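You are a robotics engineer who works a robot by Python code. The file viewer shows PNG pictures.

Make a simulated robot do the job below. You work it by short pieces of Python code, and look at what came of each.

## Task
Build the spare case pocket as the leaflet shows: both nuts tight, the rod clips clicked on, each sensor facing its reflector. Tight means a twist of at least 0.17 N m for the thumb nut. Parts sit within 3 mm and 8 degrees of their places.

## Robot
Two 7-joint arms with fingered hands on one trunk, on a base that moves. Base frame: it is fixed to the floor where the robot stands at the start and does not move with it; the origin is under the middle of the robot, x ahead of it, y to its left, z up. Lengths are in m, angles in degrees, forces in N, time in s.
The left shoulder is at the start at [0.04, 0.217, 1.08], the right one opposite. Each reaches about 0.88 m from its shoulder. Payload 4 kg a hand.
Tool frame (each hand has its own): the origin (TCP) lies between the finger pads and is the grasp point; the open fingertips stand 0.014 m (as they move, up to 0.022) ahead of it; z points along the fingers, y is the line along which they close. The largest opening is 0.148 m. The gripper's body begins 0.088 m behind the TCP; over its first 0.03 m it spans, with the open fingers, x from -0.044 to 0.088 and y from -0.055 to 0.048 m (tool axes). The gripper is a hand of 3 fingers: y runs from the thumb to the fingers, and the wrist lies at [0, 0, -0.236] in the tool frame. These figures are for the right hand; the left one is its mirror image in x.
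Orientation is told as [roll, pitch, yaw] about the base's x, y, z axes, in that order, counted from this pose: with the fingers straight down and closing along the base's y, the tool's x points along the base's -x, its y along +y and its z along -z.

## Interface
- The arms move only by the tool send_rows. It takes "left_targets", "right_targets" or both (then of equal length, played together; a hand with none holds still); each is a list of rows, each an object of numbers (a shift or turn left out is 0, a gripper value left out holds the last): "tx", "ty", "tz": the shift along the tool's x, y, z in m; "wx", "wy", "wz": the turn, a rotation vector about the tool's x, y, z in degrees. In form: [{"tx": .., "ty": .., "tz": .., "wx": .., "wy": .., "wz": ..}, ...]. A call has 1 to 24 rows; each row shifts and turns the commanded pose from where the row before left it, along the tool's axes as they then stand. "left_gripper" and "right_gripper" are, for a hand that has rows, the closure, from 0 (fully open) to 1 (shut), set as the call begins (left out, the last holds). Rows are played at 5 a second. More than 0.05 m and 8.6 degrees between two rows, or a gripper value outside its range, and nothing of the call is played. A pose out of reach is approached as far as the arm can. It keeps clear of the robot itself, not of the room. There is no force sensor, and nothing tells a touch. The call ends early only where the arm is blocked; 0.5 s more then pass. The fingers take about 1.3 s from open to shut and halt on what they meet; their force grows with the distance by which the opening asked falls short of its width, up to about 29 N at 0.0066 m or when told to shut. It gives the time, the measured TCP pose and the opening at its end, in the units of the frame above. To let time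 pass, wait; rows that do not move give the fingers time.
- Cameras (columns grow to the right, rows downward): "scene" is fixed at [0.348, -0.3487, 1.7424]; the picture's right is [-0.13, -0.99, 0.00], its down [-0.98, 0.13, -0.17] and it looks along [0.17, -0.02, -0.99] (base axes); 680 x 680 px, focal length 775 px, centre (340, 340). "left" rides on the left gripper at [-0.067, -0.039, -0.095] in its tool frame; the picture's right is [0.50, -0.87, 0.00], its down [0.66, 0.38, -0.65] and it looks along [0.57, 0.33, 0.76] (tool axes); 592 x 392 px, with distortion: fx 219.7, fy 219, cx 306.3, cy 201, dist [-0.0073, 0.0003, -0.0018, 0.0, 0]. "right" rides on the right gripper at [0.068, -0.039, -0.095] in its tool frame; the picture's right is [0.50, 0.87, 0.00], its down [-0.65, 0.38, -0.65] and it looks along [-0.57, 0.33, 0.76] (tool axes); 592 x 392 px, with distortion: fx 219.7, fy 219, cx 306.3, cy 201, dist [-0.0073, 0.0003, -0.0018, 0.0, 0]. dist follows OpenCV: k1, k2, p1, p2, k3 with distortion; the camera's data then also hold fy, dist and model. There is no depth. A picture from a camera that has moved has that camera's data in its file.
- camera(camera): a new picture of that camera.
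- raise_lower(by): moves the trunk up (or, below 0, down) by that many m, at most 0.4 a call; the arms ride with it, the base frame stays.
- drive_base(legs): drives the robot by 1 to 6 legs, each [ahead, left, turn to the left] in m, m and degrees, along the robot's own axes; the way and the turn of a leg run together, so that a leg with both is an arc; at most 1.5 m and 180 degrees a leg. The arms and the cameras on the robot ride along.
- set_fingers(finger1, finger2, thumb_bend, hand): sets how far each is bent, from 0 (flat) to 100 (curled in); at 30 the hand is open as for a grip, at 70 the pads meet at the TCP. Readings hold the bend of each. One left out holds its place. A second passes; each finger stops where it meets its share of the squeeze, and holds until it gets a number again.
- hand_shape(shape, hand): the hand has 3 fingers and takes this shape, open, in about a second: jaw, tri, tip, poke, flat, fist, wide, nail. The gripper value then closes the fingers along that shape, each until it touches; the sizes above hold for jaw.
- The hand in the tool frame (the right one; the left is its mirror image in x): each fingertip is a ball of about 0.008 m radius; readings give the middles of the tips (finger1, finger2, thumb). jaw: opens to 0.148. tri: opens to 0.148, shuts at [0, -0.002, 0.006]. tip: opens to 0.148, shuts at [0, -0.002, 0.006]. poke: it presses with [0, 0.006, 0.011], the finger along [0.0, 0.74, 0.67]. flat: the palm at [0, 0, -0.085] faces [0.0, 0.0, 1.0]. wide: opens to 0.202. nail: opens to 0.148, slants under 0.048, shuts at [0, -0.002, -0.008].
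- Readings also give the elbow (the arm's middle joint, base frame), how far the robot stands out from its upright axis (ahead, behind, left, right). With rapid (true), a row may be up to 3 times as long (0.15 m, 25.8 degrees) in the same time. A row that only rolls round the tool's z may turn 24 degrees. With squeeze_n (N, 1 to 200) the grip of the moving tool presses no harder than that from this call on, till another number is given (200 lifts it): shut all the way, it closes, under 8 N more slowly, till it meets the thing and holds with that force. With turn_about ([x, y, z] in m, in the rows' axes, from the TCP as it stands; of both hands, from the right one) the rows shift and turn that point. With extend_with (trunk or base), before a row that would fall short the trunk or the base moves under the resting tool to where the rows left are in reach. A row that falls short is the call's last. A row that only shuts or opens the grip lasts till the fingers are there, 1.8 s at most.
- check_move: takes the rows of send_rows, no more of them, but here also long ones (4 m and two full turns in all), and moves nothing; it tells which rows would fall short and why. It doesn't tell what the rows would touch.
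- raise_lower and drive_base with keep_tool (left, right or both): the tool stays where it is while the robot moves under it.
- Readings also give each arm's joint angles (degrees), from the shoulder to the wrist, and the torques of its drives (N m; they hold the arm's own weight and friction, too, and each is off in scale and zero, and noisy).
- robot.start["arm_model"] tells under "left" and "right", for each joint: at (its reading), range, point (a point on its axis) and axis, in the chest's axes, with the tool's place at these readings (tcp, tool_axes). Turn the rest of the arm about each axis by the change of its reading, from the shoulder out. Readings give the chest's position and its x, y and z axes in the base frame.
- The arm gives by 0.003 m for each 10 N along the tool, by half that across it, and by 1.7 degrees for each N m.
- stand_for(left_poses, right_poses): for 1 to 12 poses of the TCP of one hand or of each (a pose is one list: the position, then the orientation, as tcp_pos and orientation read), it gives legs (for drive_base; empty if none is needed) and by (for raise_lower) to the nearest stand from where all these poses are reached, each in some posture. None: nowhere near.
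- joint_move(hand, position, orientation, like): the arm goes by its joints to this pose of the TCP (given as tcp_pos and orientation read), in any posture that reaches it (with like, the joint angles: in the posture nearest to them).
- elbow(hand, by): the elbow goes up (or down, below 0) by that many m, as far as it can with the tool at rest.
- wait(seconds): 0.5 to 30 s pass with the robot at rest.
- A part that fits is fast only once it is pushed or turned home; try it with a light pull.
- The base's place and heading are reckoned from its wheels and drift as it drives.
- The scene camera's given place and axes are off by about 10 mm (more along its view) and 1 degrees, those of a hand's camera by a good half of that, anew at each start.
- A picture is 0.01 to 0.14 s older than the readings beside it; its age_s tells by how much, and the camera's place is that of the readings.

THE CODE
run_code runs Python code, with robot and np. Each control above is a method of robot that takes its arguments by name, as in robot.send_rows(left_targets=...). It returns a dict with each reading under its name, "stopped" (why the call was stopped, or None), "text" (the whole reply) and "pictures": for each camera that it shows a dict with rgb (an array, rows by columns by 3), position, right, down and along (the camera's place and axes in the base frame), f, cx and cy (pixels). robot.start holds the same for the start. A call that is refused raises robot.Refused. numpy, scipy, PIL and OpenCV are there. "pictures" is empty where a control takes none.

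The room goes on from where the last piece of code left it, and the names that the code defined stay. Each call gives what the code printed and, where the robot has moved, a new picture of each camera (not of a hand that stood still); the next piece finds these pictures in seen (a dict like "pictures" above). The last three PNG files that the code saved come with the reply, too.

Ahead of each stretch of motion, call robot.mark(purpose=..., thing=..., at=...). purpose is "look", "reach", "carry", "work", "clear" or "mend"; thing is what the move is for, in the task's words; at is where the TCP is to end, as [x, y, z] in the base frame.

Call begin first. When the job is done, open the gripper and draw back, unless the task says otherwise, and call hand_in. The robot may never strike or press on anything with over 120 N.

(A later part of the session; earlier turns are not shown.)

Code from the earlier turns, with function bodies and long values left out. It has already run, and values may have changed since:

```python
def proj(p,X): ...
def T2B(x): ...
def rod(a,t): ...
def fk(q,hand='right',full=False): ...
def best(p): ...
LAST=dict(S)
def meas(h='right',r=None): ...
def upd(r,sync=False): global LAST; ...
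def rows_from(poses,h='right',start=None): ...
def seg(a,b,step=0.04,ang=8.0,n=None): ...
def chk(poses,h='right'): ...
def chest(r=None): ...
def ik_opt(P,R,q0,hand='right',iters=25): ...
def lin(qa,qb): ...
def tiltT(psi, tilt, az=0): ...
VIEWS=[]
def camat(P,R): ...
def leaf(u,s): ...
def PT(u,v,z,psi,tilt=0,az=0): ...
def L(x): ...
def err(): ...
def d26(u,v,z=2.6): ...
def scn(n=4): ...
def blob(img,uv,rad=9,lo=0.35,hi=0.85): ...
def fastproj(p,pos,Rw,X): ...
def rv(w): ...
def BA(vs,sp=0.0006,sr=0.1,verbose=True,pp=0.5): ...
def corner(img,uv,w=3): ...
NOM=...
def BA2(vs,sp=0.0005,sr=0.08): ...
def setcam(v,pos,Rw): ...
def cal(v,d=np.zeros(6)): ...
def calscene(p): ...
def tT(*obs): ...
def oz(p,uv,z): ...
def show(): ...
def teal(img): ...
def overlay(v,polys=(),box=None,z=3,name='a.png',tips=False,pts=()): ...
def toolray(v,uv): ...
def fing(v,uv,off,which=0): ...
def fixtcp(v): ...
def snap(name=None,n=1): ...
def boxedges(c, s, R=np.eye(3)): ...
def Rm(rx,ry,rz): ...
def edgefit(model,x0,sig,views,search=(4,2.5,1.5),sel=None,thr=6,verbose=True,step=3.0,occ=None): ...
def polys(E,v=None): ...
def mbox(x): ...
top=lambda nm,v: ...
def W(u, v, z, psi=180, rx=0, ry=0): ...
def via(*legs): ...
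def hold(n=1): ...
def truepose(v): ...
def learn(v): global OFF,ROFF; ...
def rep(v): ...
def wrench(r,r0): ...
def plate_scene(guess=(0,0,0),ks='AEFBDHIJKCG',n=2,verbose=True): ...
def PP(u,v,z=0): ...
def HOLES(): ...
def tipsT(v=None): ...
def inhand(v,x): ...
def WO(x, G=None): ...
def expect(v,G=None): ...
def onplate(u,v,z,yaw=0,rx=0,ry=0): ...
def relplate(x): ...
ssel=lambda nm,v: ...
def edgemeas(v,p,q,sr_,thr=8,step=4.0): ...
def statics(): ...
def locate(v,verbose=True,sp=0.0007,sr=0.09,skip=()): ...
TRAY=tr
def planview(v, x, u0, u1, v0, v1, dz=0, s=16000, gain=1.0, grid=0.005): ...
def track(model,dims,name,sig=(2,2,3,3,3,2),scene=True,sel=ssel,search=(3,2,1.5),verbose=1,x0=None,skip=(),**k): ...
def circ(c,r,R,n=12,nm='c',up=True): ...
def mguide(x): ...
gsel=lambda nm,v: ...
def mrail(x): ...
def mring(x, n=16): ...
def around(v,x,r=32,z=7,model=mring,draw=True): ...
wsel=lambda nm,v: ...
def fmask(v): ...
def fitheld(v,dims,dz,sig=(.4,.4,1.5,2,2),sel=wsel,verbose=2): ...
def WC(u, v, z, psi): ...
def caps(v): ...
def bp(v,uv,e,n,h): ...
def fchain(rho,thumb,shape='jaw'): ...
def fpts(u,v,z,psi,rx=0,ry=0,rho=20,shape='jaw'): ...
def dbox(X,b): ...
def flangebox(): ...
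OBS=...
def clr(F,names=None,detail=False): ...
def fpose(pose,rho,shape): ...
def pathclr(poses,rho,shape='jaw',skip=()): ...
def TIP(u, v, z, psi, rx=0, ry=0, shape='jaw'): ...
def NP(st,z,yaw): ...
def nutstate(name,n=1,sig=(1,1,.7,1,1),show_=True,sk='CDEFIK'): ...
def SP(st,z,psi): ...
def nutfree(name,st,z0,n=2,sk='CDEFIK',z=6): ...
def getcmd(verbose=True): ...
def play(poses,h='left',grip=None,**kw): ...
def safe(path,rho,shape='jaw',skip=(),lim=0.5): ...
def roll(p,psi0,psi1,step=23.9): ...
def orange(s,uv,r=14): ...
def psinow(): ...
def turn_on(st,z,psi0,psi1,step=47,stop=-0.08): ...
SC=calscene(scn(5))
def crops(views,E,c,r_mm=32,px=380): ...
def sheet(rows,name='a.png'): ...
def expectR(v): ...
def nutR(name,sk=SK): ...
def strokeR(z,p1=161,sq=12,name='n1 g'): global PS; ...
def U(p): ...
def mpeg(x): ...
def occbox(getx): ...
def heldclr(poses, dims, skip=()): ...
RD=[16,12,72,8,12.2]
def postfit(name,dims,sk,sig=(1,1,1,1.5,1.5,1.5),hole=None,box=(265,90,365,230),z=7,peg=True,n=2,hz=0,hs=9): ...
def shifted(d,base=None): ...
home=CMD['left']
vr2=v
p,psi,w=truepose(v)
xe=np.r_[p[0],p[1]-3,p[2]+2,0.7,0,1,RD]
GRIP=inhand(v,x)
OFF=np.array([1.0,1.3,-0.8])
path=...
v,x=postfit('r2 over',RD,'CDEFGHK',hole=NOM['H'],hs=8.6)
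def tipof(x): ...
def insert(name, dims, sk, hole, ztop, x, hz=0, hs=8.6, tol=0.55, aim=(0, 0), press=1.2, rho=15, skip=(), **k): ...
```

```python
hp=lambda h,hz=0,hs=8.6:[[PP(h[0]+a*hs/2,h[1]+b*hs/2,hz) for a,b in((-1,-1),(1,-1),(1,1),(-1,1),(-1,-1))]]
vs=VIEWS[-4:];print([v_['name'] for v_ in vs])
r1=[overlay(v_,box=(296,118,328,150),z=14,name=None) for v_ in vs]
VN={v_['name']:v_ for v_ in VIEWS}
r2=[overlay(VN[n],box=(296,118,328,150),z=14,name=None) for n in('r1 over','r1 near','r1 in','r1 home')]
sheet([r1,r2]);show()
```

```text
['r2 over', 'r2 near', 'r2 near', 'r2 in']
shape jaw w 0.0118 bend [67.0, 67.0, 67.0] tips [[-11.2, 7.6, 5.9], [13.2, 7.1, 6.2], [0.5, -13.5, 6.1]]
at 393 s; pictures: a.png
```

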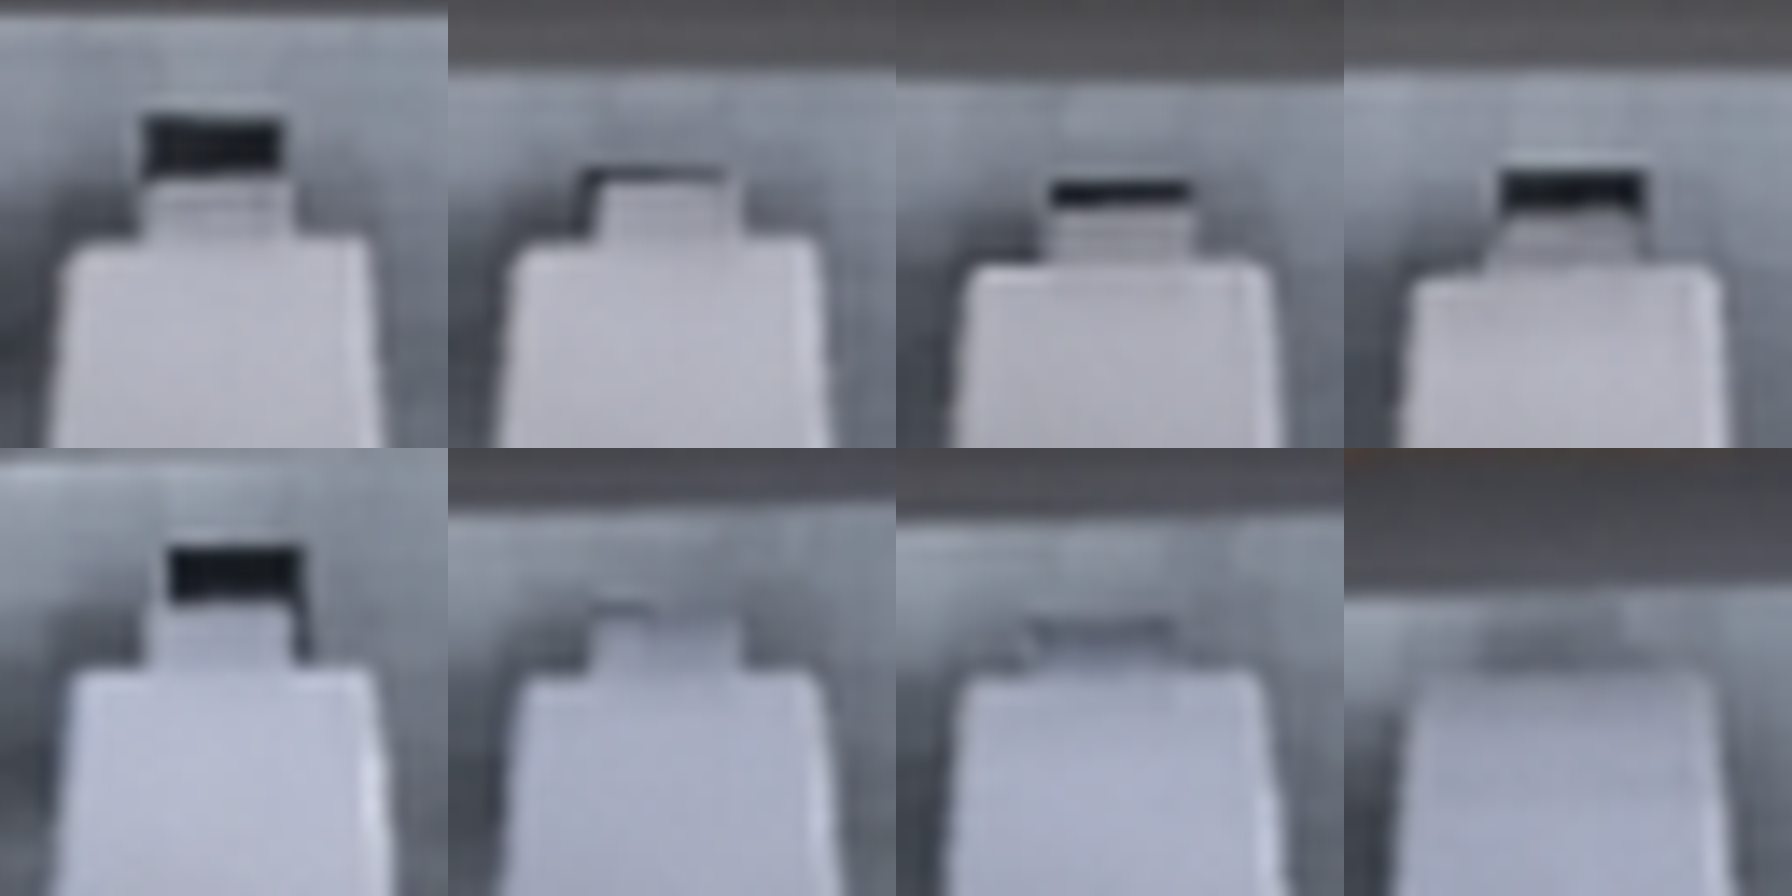

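```python
robot.mark(purpose="mend",thing="reflector post",at=L(shifted([0.4,2.2,-10])[0]))
play(via((shifted([0,0,3.6]),4),(shifted([0.4,2.0,3.8]),4)))
v=locate(snap('r2 again',2),skip='CDEFGHK');rep(v)
xe=np.r_[expect(v),RD];xe[3]-=1.3
x=edgefit(mpeg,xe,[1,1,.7,1.5,1.5,1.5,0,0,0,0,0],[v],search=(1.5,1.0),step=1.2,verbose=2,occ=occbox(lambda:xe));print(relplate(x),relplate(np.r_[tipof(x),0,0,0]))
sheet([[overlay(v,box=(296,118,328,150),z=24,name=None),overlay(v,polys(mpeg(x))+hp(NOM['H']),box=(296,118,328,150),z=24,name=None)]])
```

```text
r2 again {'J': 0.07, 't3': 0.16} R(15)0.01 B(77)0.12 L(15)0.00 d [-0.72  0.66 -0.81] sd [0.18 0.14 0.21]
true [97.11 47.16 83.6 ] psi 120.86 tilt [-2.14  0.28] true-cmd [ 1.5   0.4  -0.13] [-0.19  0.02 -0.45]
fit [95.69 42.45 85.16 -2.31 -1.04  3.08 16.   12.   72.    8.   12.2 ] sd [0.05 0.35 0.38 0.13 0.08 0.62 0.   0.   0.   0.   0.  ]
  r2 again:v+z+(13)-0.02 r2 again:u-z+(9)0.01 r2 again:u+z+(4)0.05 r2 again:u+v+(34)-0.04 r2 again:pv+z-(6)0.00 r2 again:pu-v+(3)0.13 r2 again:pu+v+(2)0.00
[96.62 56.61 85.16 -2.31 -1.04  1.77] [98.25 53.26  1.04  0.    0.   -1.31]
at 394 s; pictures: scene, a.png
```

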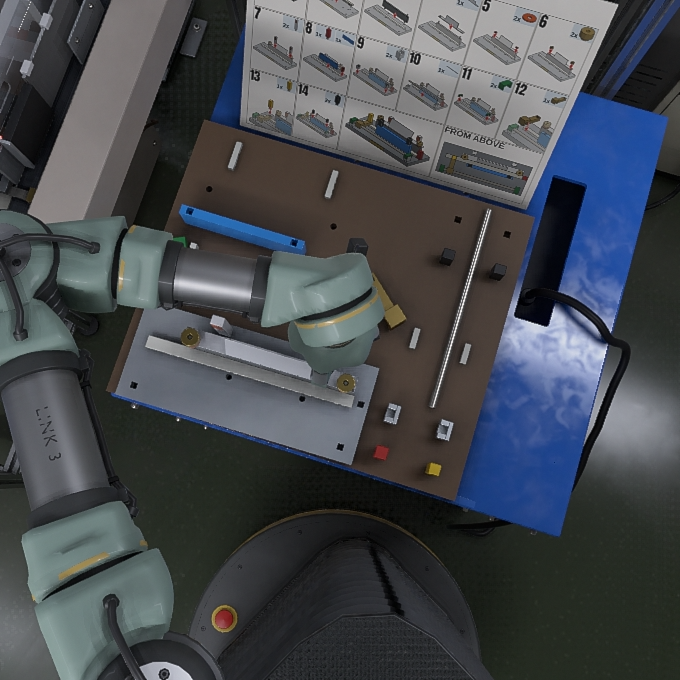

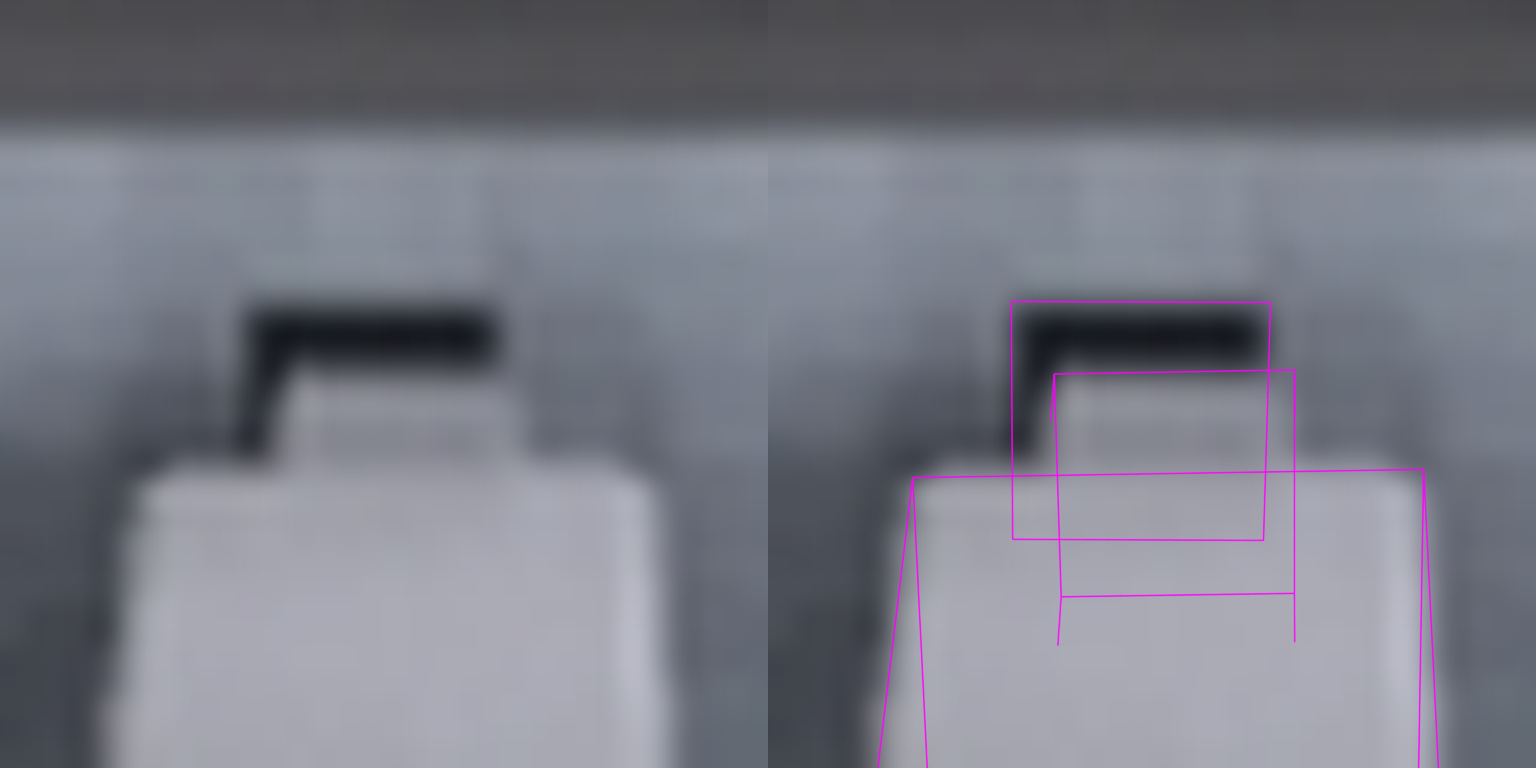

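```python
learn(v);GRIP=inhand(v,x)
play(via((WO(onplate(97,54.8,86.2)),3)))
def pegfit(name,dims,sk,hole,hz=0,hs=8.6,box=(296,118,328,150),z=24,sig=(1,1,.7,1.5,1.5,1.5)):
    v=locate(snap(name,2),skip=sk);rep(v);xe=np.r_[expect(v),dims];print('expect',relplate(xe))
    x=edgefit(mpeg,xe,list(sig)+[0]*5,[v],search=(1.6,1.0),step=1.2,verbose=0,occ=occbox(lambda:xe));print('top',relplate(x),'tip',relplate(np.r_[tipof(x),0,0,0])[:3])
    if box is None:
        c=proj(v,T2B(tipof(x)/1e3));box=(int(c[0])-18,int(c[1])-18,int(c[0])+18,int(c[1])+18);z=21
    sheet([[overlay(v,box=box,z=z,name=None),overlay(v,polys(mpeg(x))+hp(hole,hz,hs),box=box,z=z,name=None)]]);return v,x
v,x=pegfit('r2 again2',RD,'CDEFGHK',NOM['H'])
```

```text
r2 again2 {'J': 0.48, 't3': 0.5, 't4': 0.25} R(15)-0.11 B(79)0.13 L(18)0.00 d [ 0.34 -0.53 -0.91] sd [0.2  0.16 0.23]
true [97.88 46.62 85.41] psi 119.46 tilt [0.39 1.37] true-cmd [1.74 1.65 0.48] [ 0.06 -0.05 -0.14]
expect [97.29 56.03 86.79  0.24 -0.07  0.3 ]
top [97.2  56.33 87.17  0.14 -0.05  0.04] tip [97.28 56.54  2.97]
at 395 s; pictures: scene, a.png
```

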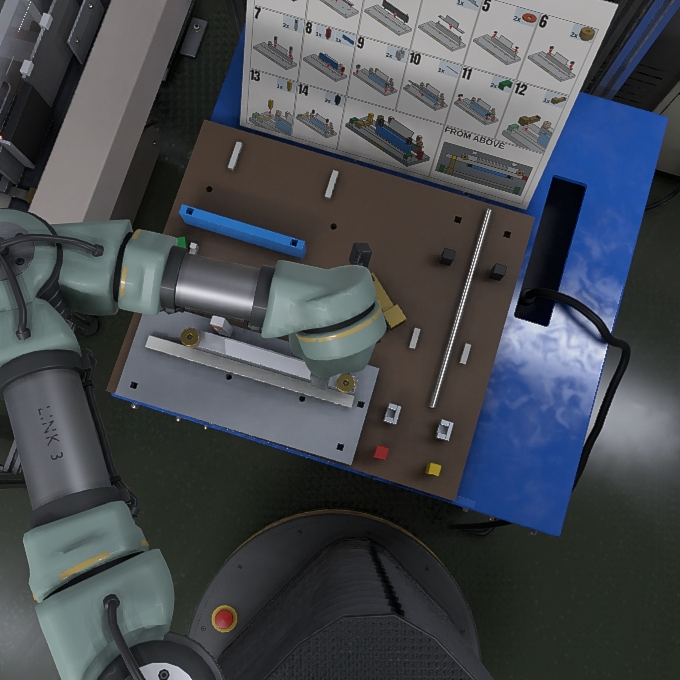

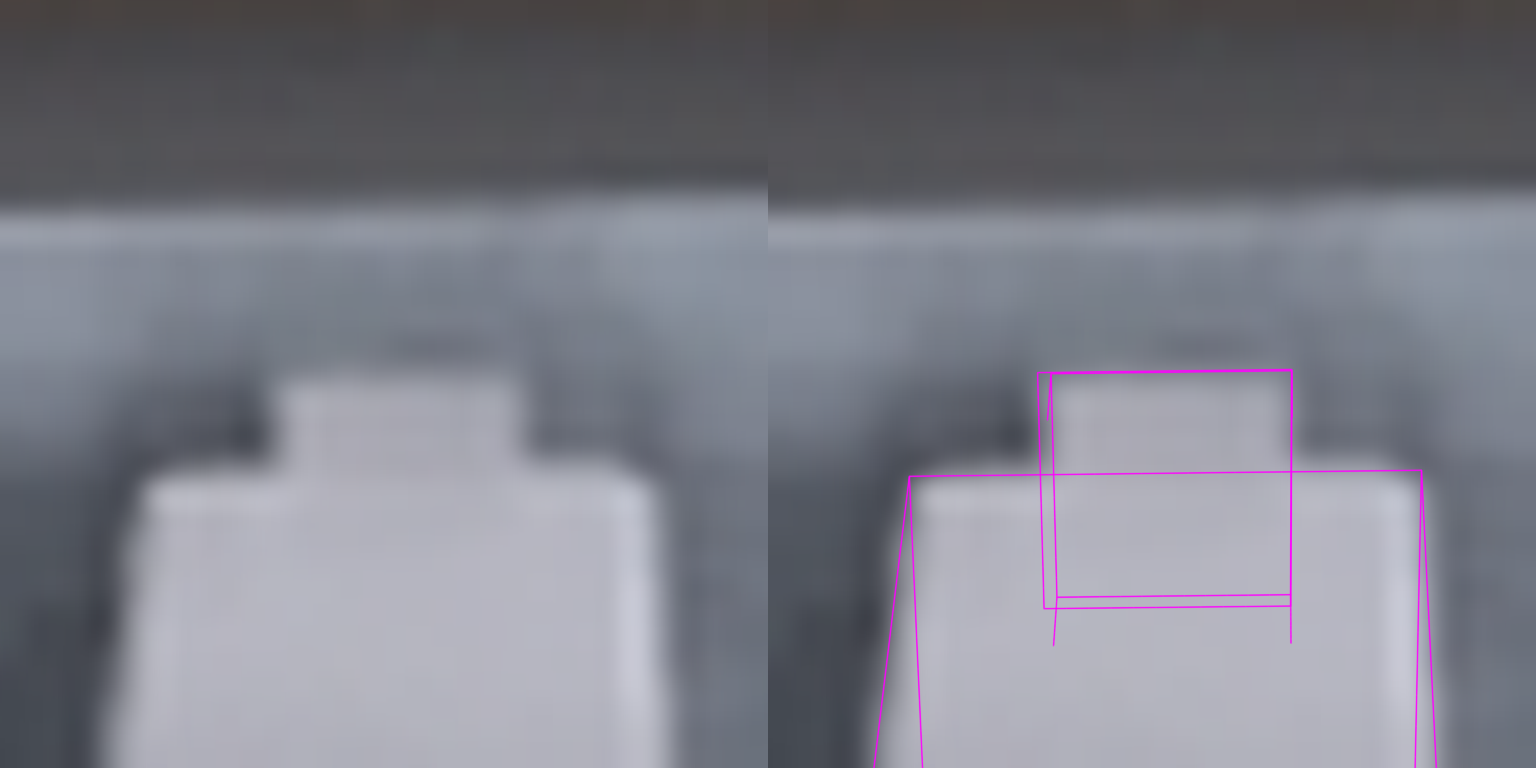

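```python
robot.mark(purpose="carry",thing="reflector post",at=L(shifted([0,-1.4,-16])[0]))
learn(v);GRIP=inhand(v,x)
play(via((shifted([-0.2,-1.3,-2.0]),3)))
v,x=pegfit('r2 near3',RD,'CDEFGHK',NOM['H']);t=tipof(x);d=PP(97,55,0)-t;print(d)
if np.abs(d[:2]).max()<0.9:
    T0=LAST['left_joint torques'];z0=x[2]
    play(via((shifted([d[0]*.6,d[1]*.6,-0.5]),2),(shifted([d[0]*.6,d[1]*.6,-4.5]),2)))
    v=locate(snap('r2 in2',1),skip='CDEFGHK');rep(v);print(expect(v),wrench(LAST,T0)[0]);overlay(v,box=(296,118,328,150),z=14,name='b.png')
    if expect(v)[2]<z0-3.6:
        play(safe(via((shifted([0,0,70.6-expect(v)[2]]),2.6)),15))
        v,x=postfit('r2 home',RD[:3],'CDEFGHK',peg=False);print(wrench(LAST,T0)[0])
```

```text
r2 near3 {'J': 0.34, 't3': 0.18} R(15)-0.00 B(80)0.38 L(18)0.02 d [-0.25 -0.27 -0.51] sd [0.19 0.15 0.22]
true [97.72 44.93 83.03] psi 119.55 tilt [0.31 1.38] true-cmd [1.78 1.26 0.1 ] [-0.02 -0.04 -0.05]
expect [97.01 54.65 84.81  0.06 -0.04  0.13]
top [97.09 54.79 84.99 -0.14 -0.06  0.96] tip [97.19 54.58  0.79]
[-0.1995  0.4187 -0.7933]
r2 in2 {'J': 0.11, 't3': 0.3} R(15)0.01 B(79)0.12 L(15)-0.00 d [-0.2  -0.37 -0.13] sd [0.18 0.14 0.22]
true [97.69 44.95 78.43] psi 119.52 tilt [0.32 1.32] true-cmd [ 1.87  1.02 -0.  ] [-0.02 -0.09 -0.08]
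[96.0904 40.5097 80.2002  0.0696 -0.0967  1.4029] [-1.1 -1.2  3.2]
clear {'flange': 9.2, 'dark': 14.8, 'guide': 8.1, 'nutR': 7.9} rows 4 ['every row is in reach']
r2 home {'J': 0.07, 't3': 0.46} R(11)0.00 B(77)0.00 L(18)-0.00 d [1.36 0.85 0.48] sd [0.17 0.15 0.21]
true [97.31 44.95 70.02] psi 119.41 tilt [0.27 1.22] true-cmd [1.49 1.02 1.19] [-0.07 -0.2  -0.19]
expect [96.59 54.68 71.79  0.01 -0.2  -0.02]
top    [96.69 55.48 72.67 -0.55 -0.16 -1.48] tip [96.88 54.79  0.67] tq [10.81, 4.64, 1.42, 1.38, 0.05, -0.16, 0.17]
[-2.5 -0.3  0.8]
at 398 s; pictures: scene, left, b.png, a.png
```

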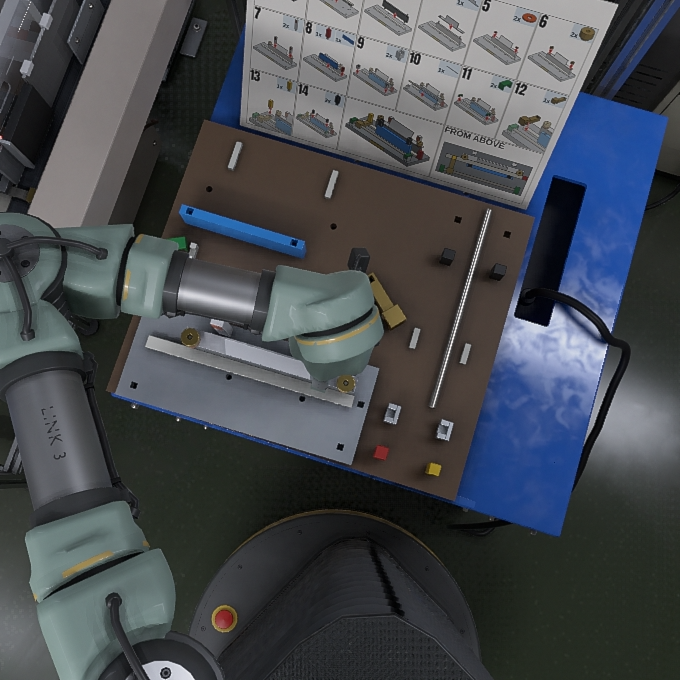

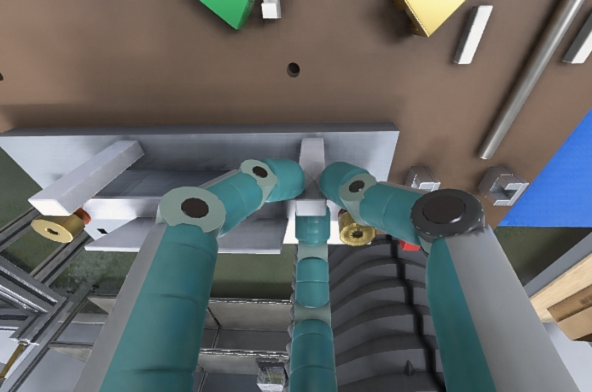

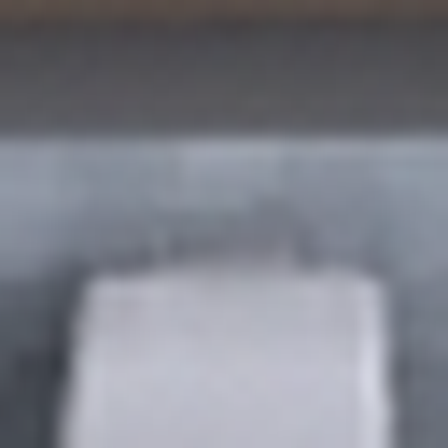

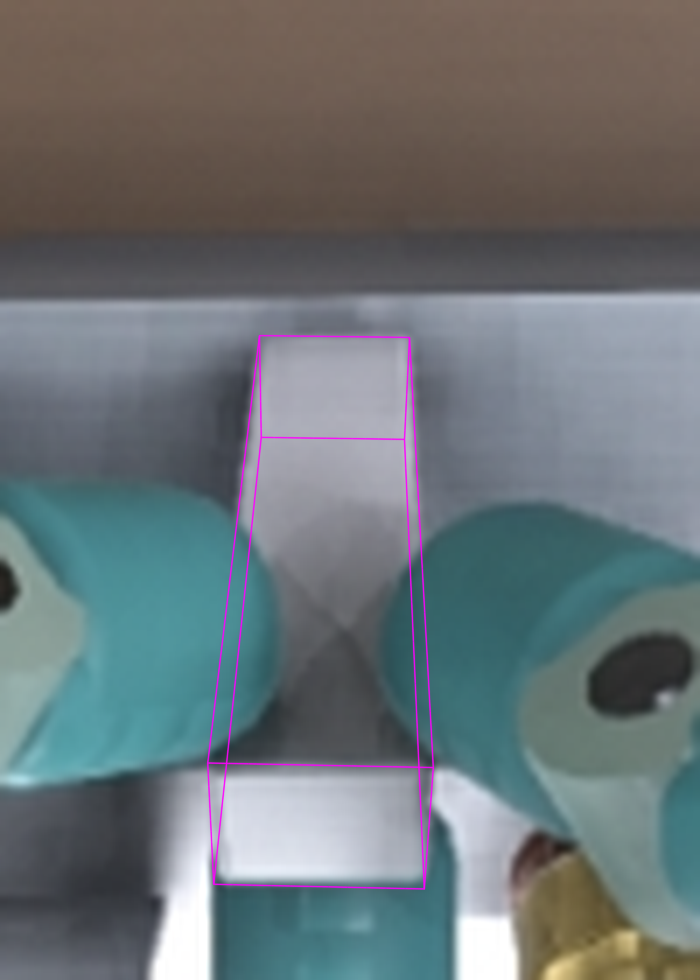

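```python
robot.mark(purpose="clear",thing="reflector post",at=L(shifted([0,0,30])[0]))
play(hold(1),grip=0.80,squeeze_n=200);show()
OBS['rH']=np.r_[onplate(97,55,72),16,12,72];OFF=np.array([1.2,1.0,-0.5]);ROFF=np.zeros(3)
play(safe(via((shifted([0,0,19]),19),(shifted([14,0,27]),25)),23))
v=locate(snap('r2 left',2),skip='CDEFGHK');x=edgefit(mbox,OBS['rH'],[1,1,1,1,1,2,0,0,0],[v],search=(2.5,1.2),step=1.5);print(relplate(x))
robot.mark(purpose="reach",thing="red stop",at=L(TIP(193,-54,14,60.5)[0]))
path=via((W(175,5,88,90),30),(TIP(193,-53.5,37,60.5),25))
play(safe(path,23));show();print(LAST['left_joint angles'],LAST['left_elbow'])
v=locate(snap('pre red',2),skip='CDGH');rep(v)
x=edgefit(mbox,OBS['red'],[1,1,1,0,0,2,.4,.4,1],[v,VN['over'],SC],search=(3,2,1.2),step=1.5);xred=x
overlay(v,polys(mbox(x)),box=(220,80,400,260),z=5,tips=True);
```

```text
shape jaw w 0.0303 bend [62.0, 62.0, 62.0] tips [[-18.8, 11.2, 6.5], [20.2, 10.7, 6.1], [-0.1, -23.1, 6.2]]
clear {'flange': 8.7, 'dark': 14.5, 'guide': 10.5, 'nutR': 8.6, 'rH': 4.9} rows 2 ['every row is in reach']
r2 left {'t3': 0.33, 't4': 0.16} R(17)0.01 B(79)0.12 L(20)0.01 d [ 1.09  0.72 -0.08] sd [0.2  0.17 0.26]
fit [96.74 42.03 72.63 -1.15  0.42 -3.27 16.   12.   72.  ] sd [0.07 0.47 0.62 0.25 0.14 0.81 0.   0.   0.  ]
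[97.67 56.17 72.63 -1.15  0.42 -4.58]
clear {'red': 11.8, 'nutR': 13.0, 'rH': 9.0} rows 8 ['every row is in reach']
shape jaw w 0.0303 bend [62.0, 62.0, 62.0] tips [[-18.8, 11.2, 6.5], [20.2, 10.7, 6.1], [-0.1, -23.1, 6.2]]
[67.6, 53.7, -95.2, 138.1, -148.0, 102.3, -37.7] [0.5476, -0.2026, 1.0543]
pre red {'F': 0.29, 'J': 0.07, 'K': 0.03, 't3': 0.16, 't4': 1.88} F(69)-0.12 R(19)0.01 B(16)0.09 L(7)0.00 d [0.4  0.77 0.11] sd [0.1  0.11 0.15]
true [192.52 -54.75  42.73] psi 60.30 tilt [-0.21  0.25] true-cmd [ 0.72 -0.25 -0.37] [-0.21  0.25 -0.2 ]
fit [192.67 -51.54  21.31   0.     0.     1.24  14.89  15.19  40.53] sd [0.07 0.07 0.16 0.   0.   0.45 0.09 0.09 0.27]
at 402 s; pictures: scene, left, a.png
```

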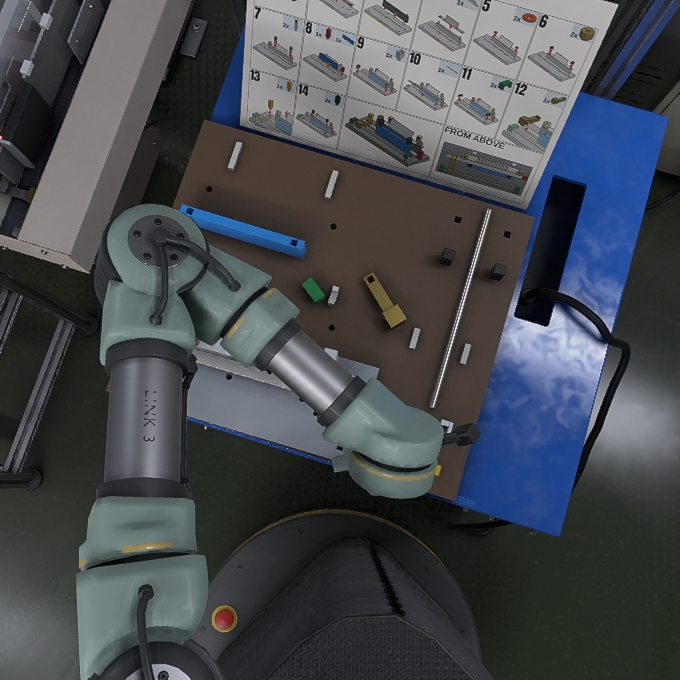

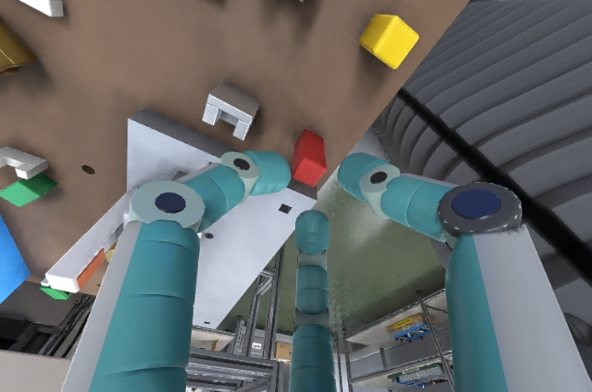

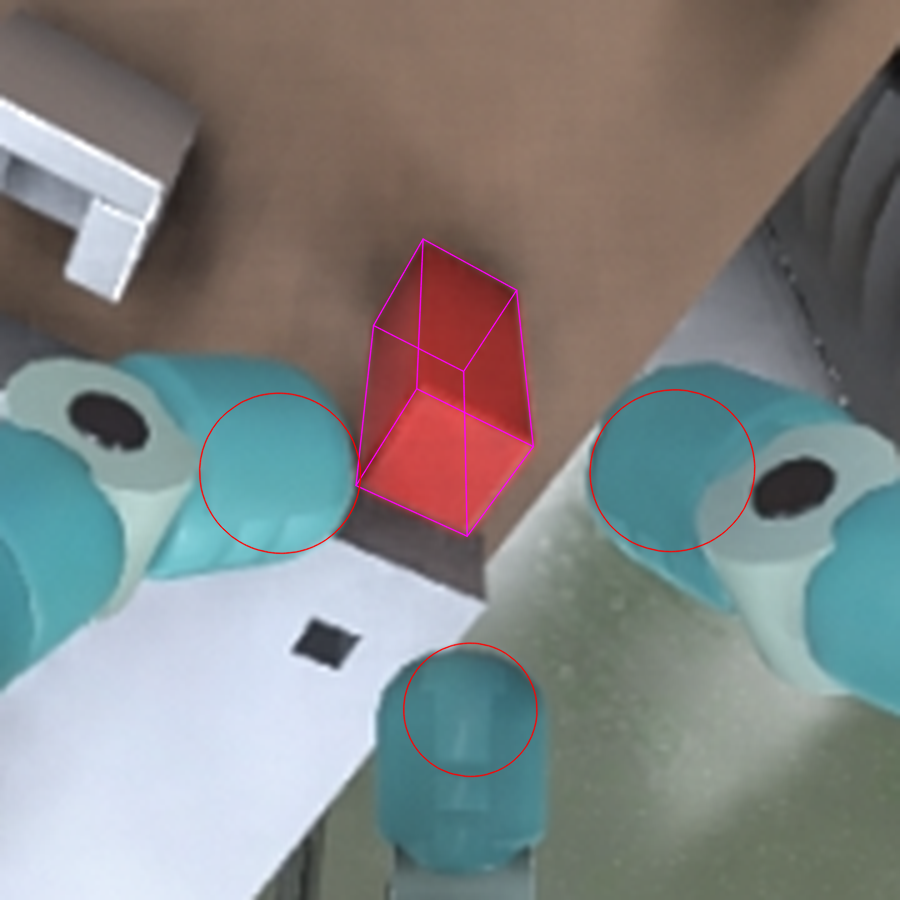

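```python
learn(v);ROFF=np.zeros(3);OFF[2]=-0.6
play(safe(via((TIP(192.7,-53.3,14.0,60.7),8)),23))
play(hold(1),grip=1.0,squeeze_n=12);show()
robot.mark(purpose="carry",thing="red stop",at=L(TIP(*PP(150,11.3,33),61.3)[0]))
del OBS['red']
play(safe(via((TIP(192.7,-53.3,29.5,60.7),5.2),(TIP(190,-50,56,60.7),14)),15));show()
v=locate(snap('red up',2),skip=('C','D','G','H','t4'));rep(v)
SD=[15.1,15.1,40,8,12.2]
p,psi,w=truepose(v);xe=np.r_[p[0],p[1]+1.8,p[2]+1.8,0,0,0.7,SD]
x=edgefit(mpeg,xe,[1.5,1.5,1.5,3,3,4,0,0,0,0,1],[v],search=(4,2.5,1.2),step=1.2,verbose=2,occ=occbox(lambda:xe))
GRIP=inhand(v,x);print(GRIP[0]);sheet([[overlay(v,box=(270,115,355,225),z=9,name=None),overlay(v,polys(mpeg(x)),box=(270,115,355,225),z=9,name=None)]])
```

```text
clear {'plate': 9.9, 'red': 4.5, 'h1': 9.4} rows 3 ['every row is in reach']
shape jaw w 0.0173 bend [67.0, 66.0, 65.0] tips [[-11.9, 6.8, 4.6], [13.4, 7.7, 4.8], [0.1, -15.1, 5.4]]
clear {'plate': 16.5, 'h1': 16.0} rows 5 ['every row is in reach']
shape jaw w 0.0175 bend [67.0, 66.0, 65.0] tips [[-11.9, 6.8, 4.6], [13.4, 7.7, 4.8], [-0.5, -16.0, 5.5]]
red up {'I': 0.08, 'J': 0.16, 't3': 0.17} F(64)-0.01 R(18)-0.00 B(16)0.05 L(5)-0.01 d [0.55 0.5  0.46] sd [0.12 0.13 0.24]
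true [191.43 -48.86  63.03] psi 60.68 tilt [-0.   -0.11] true-cmd [2.15 0.88 0.83] [-0.   -0.11 -0.02]
fit [191.8  -48.12  66.16   1.34   0.77   0.58  15.1   15.1   40.     8.    12.27] sd [0.24 0.16 0.34 0.17 0.2  0.46 0.   0.   0.   0.   0.39]
  red up:v-z+(11)-0.27 red up:v+z-(10)-0.14 red up:v+z+(12)0.01 red up:u-z+(3)-0.02 red up:u+z-(12)-0.16 red up:u+z+(12)0.11 red up:u-v+(1)0.22 red up:u+v-(9)-0.02 red up:u+v+(18)-0.18 red up:pu+z-(6)-0.02 red up:pu+v-(3)-0.18 red up:pu+v+(3)-0.19
[-0.8355  0.0346 -3.1353]
at 406 s; pictures: scene, left, a.png
```

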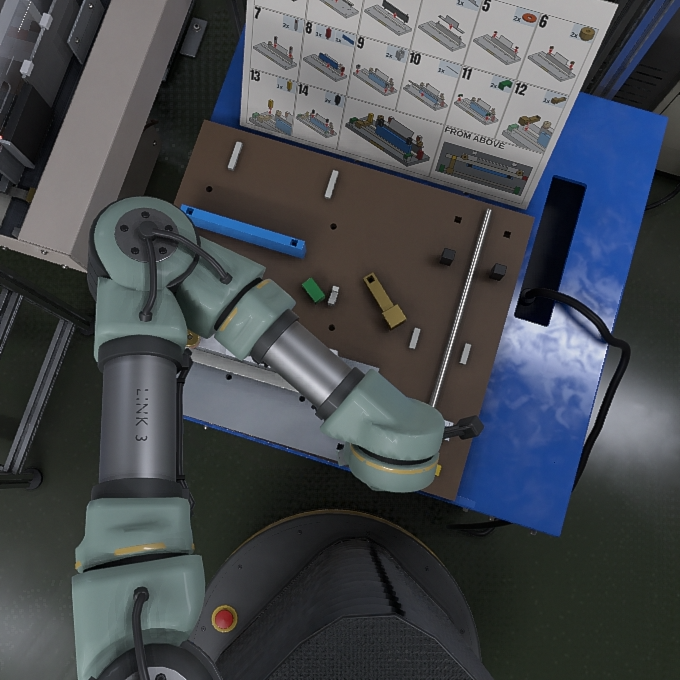

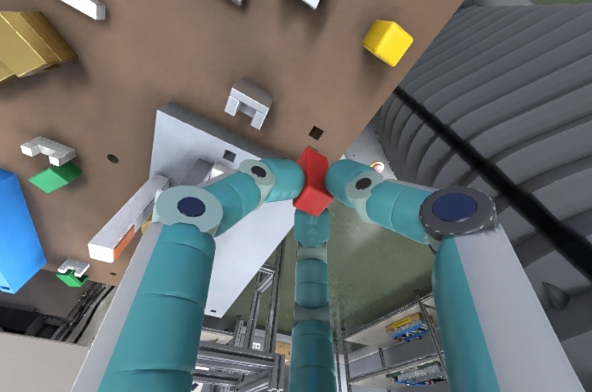

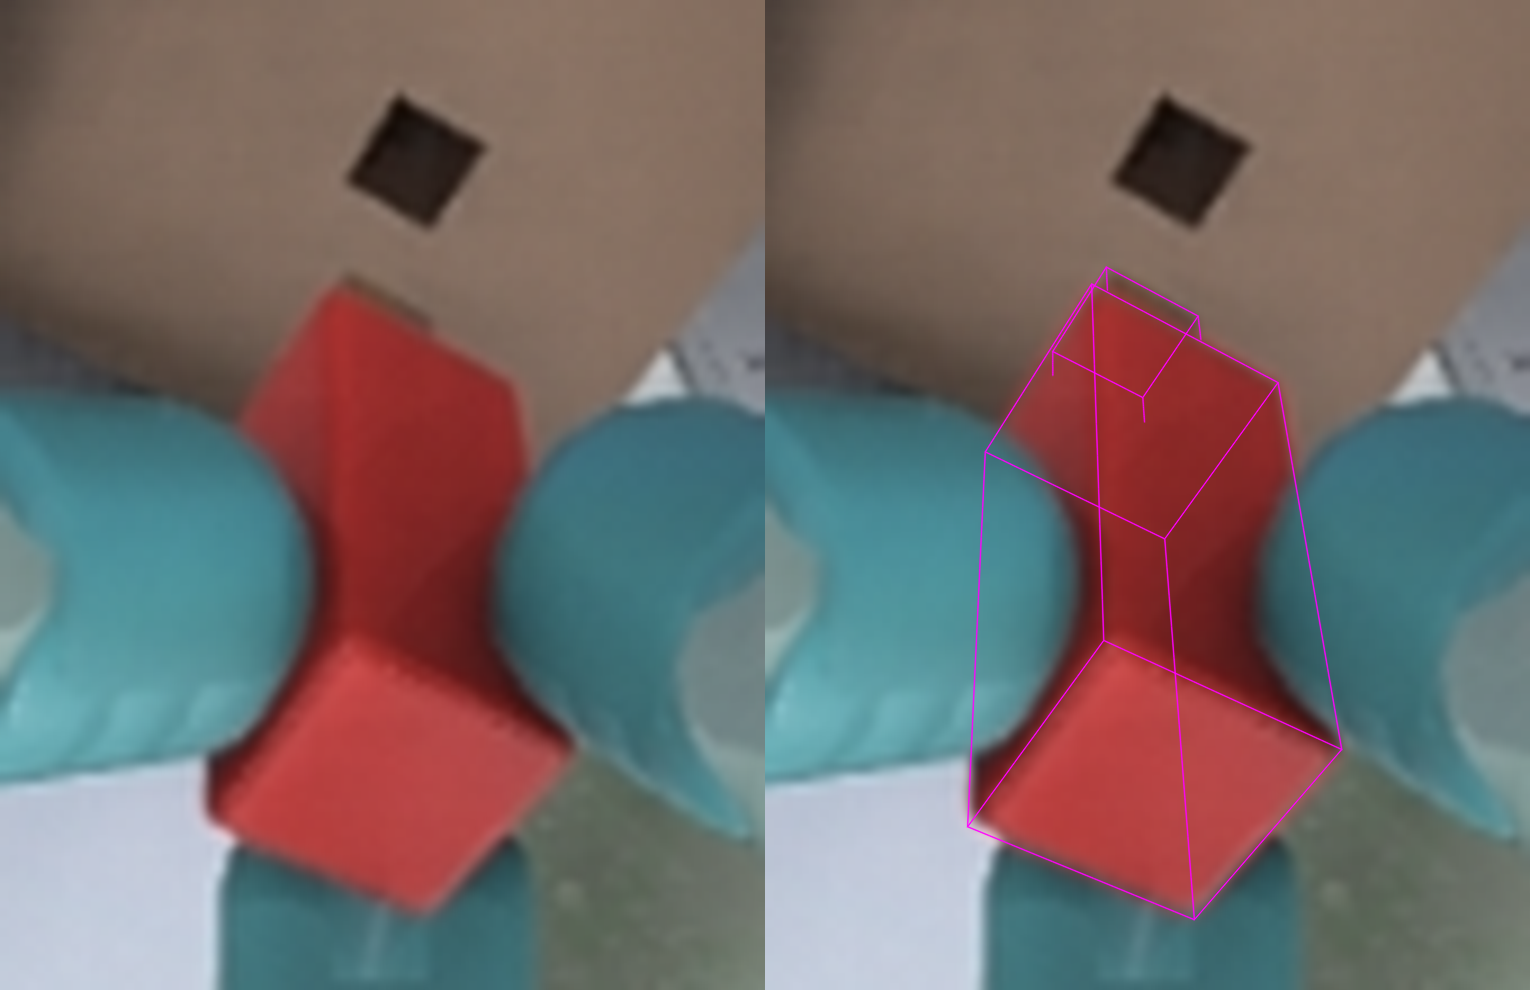

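```python
xe=np.r_[x[:2],p[2]+2.1,x[3:]]
x=edgefit(mpeg,xe,[1.5,1.5,.3,3,3,4,.5,.5,0,0,0],[v],search=(2,1.2),step=1.2,verbose=1,occ=occbox(lambda:xe));SD=[(x[6]+x[7])/2]*2+[40,8,12.2]
GRIP=inhand(v,x);print(GRIP[0]);OFF=np.array([1.5,0.9,0.0])
TRAY['t7']=np.array([192.7,-51.4,-18.3])
path=via((WO([165,-15,66,0,0,1.3]),22),(WO(onplate(151,12,64)),15),(WO(onplate(150,13,55.5)),6))
play(safe(heldclr(path,[15.4,15.4,52.2]),15))
v,x=pegfit('red over',SD,('C','D','G','H','I','t4'),NOM['I'],box=None)
overlay(v,polys(mpeg(x))+hp(NOM['I']),box=(250,100,380,230),z=7,name='b.png');
```

```text
fit [191.19 -48.6   65.18   1.5    0.64   0.41  14.99  15.39  40.     8.    12.27] sd [0.22 0.14 0.29 0.18 0.18 0.51 0.15 0.1  0.   0.   0.  ]
[-0.1172  0.3361 -2.1536]
held {'dark': 5.5, 'guide': 5.3, 'plate': 3.3, 'h1': 9.2, 'strip': 2.3, 'nutR': 6.6}
clear {'dark': 5.9, 'guide': 5.2, 'nutR': 3.2} rows 6 ['every row is in reach']
red over {'E': 0.31, 'J': 0.2, 't3': 0.15, 't7': 0.76} F(48)-0.00 R(26)0.10 B(17)-0.00 L(15)-0.11 d [ 1.07  0.78 -1.2 ] sd [0.09 0.11 0.22]
true [149.78  -0.58  53.53] psi 61.20 tilt [-1.63 -0.55] true-cmd [0.97 0.58 0.17] [-0.14  0.22 -0.41]
expect [149.47  12.7   55.67  -0.14   0.23  -0.41]
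top [149.42  12.32  55.82  -0.15   0.3    3.08] tip [149.15  12.17   3.63]
at 408 s; pictures: scene, left, a.png, b.png
```

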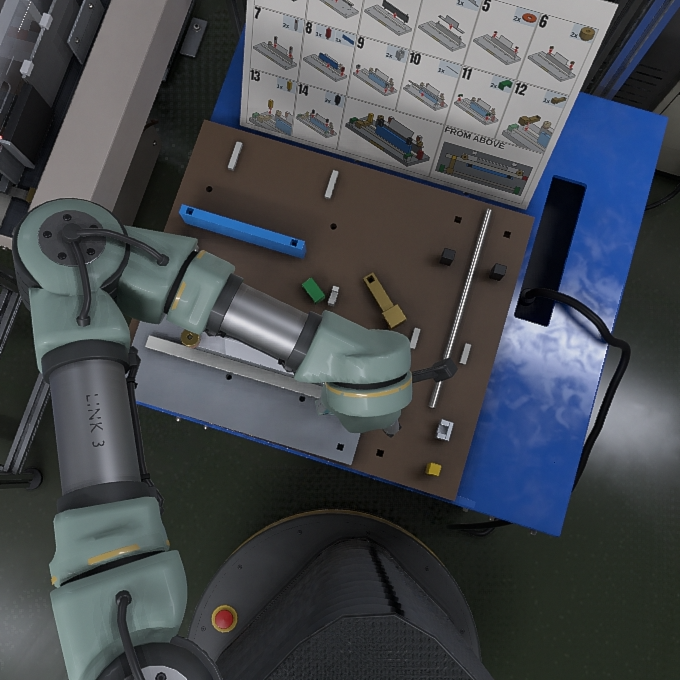

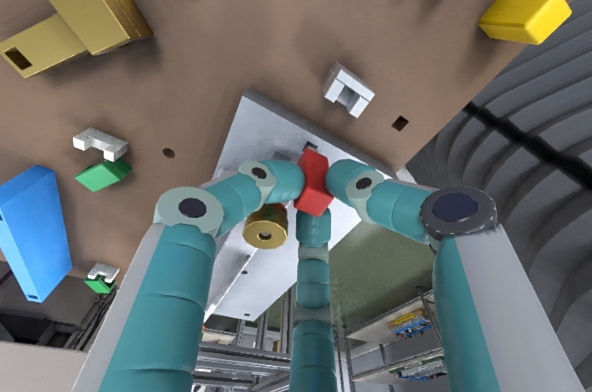

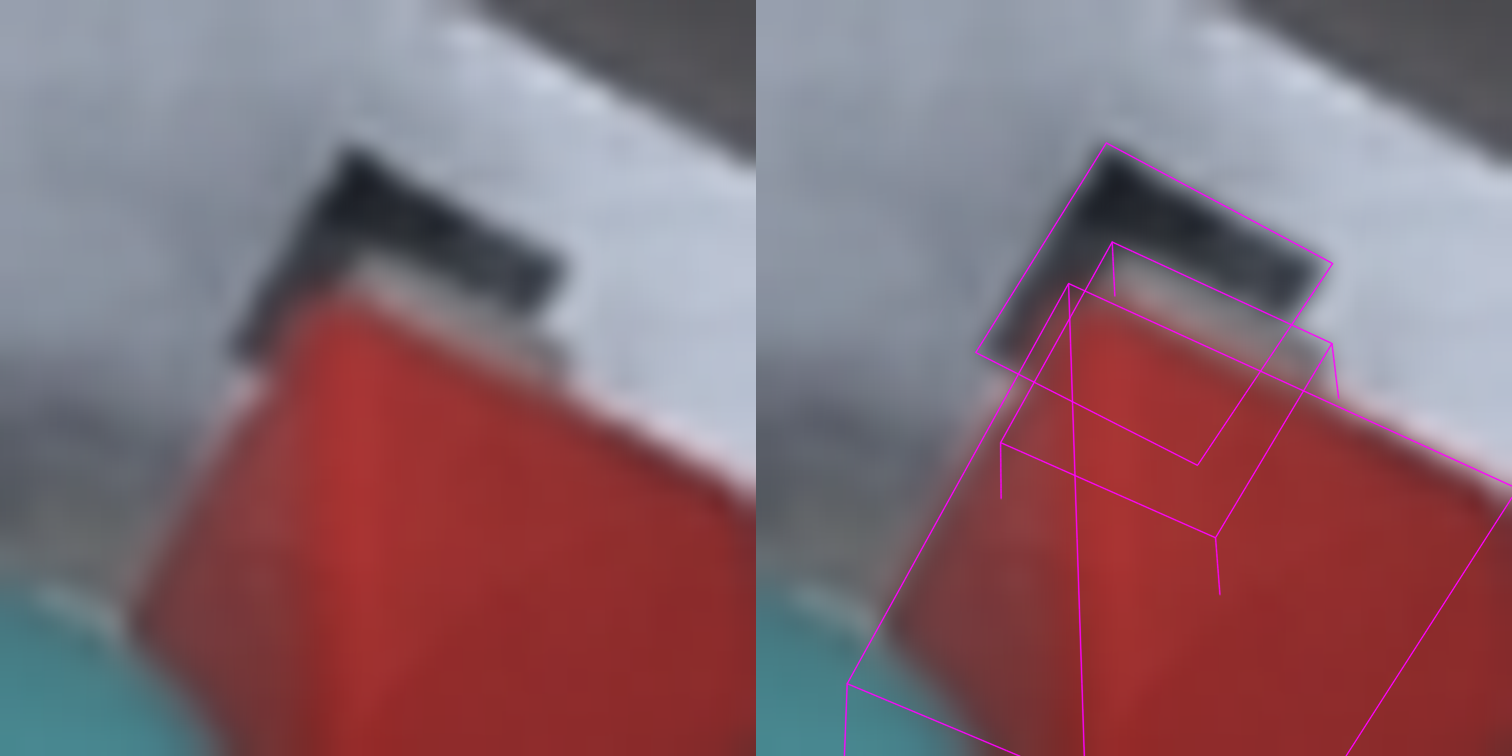

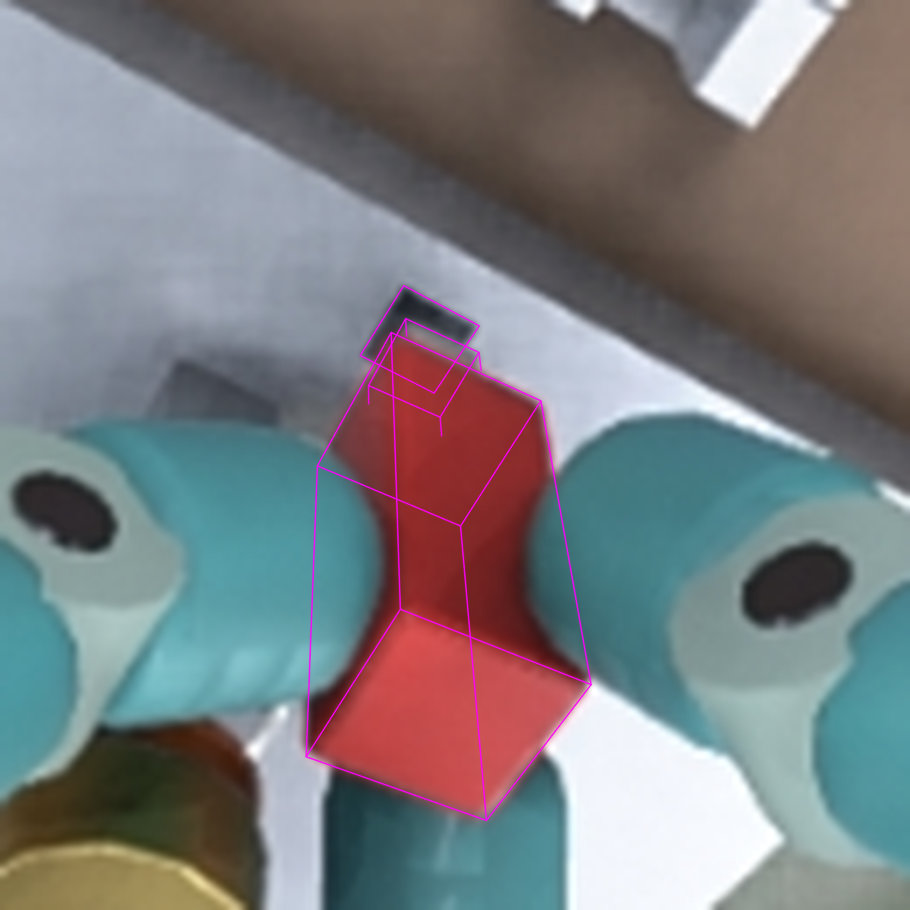

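```python
learn(v);GRIP=inhand(v,x)
play(safe(via((WO(onplate(150,13,53.2)),3)),15))
v,x=pegfit('red near',SD,('C','D','G','H','I','t4','t7'),NOM['I'],box=None);show()
```

```text
clear {'dark': 5.8, 'guide': 5.4, 'nutR': 2.8} rows 1 ['every row is in reach']
red near {'E': 0.18, 'J': 0.08, 't3': 0.24} F(42)-0.00 R(28)-0.02 B(14)-0.00 L(16)-0.06 d [ 0.94 -0.29 -0.97] sd [0.1  0.1  0.22]
true [149.87  -0.12  51.23] psi 58.49 tilt [-1.49 -0.95] true-cmd [0.47 0.35 0.49] [-0.14  0.04 -0.03]
expect [149.5   12.78  53.52  -0.    -0.18   0.38]
top [149.93  12.9   53.67   0.15  -0.05  -0.89] tip [149.97  13.04   1.47]
shape jaw w 0.0175 bend [67.0, 66.0, 65.0] tips [[-11.9, 6.8, 4.6], [14.5, 6.9, 5.0], [-0.5, -16.0, 5.5]]
at 408 s; pictures: scene, a.png
```

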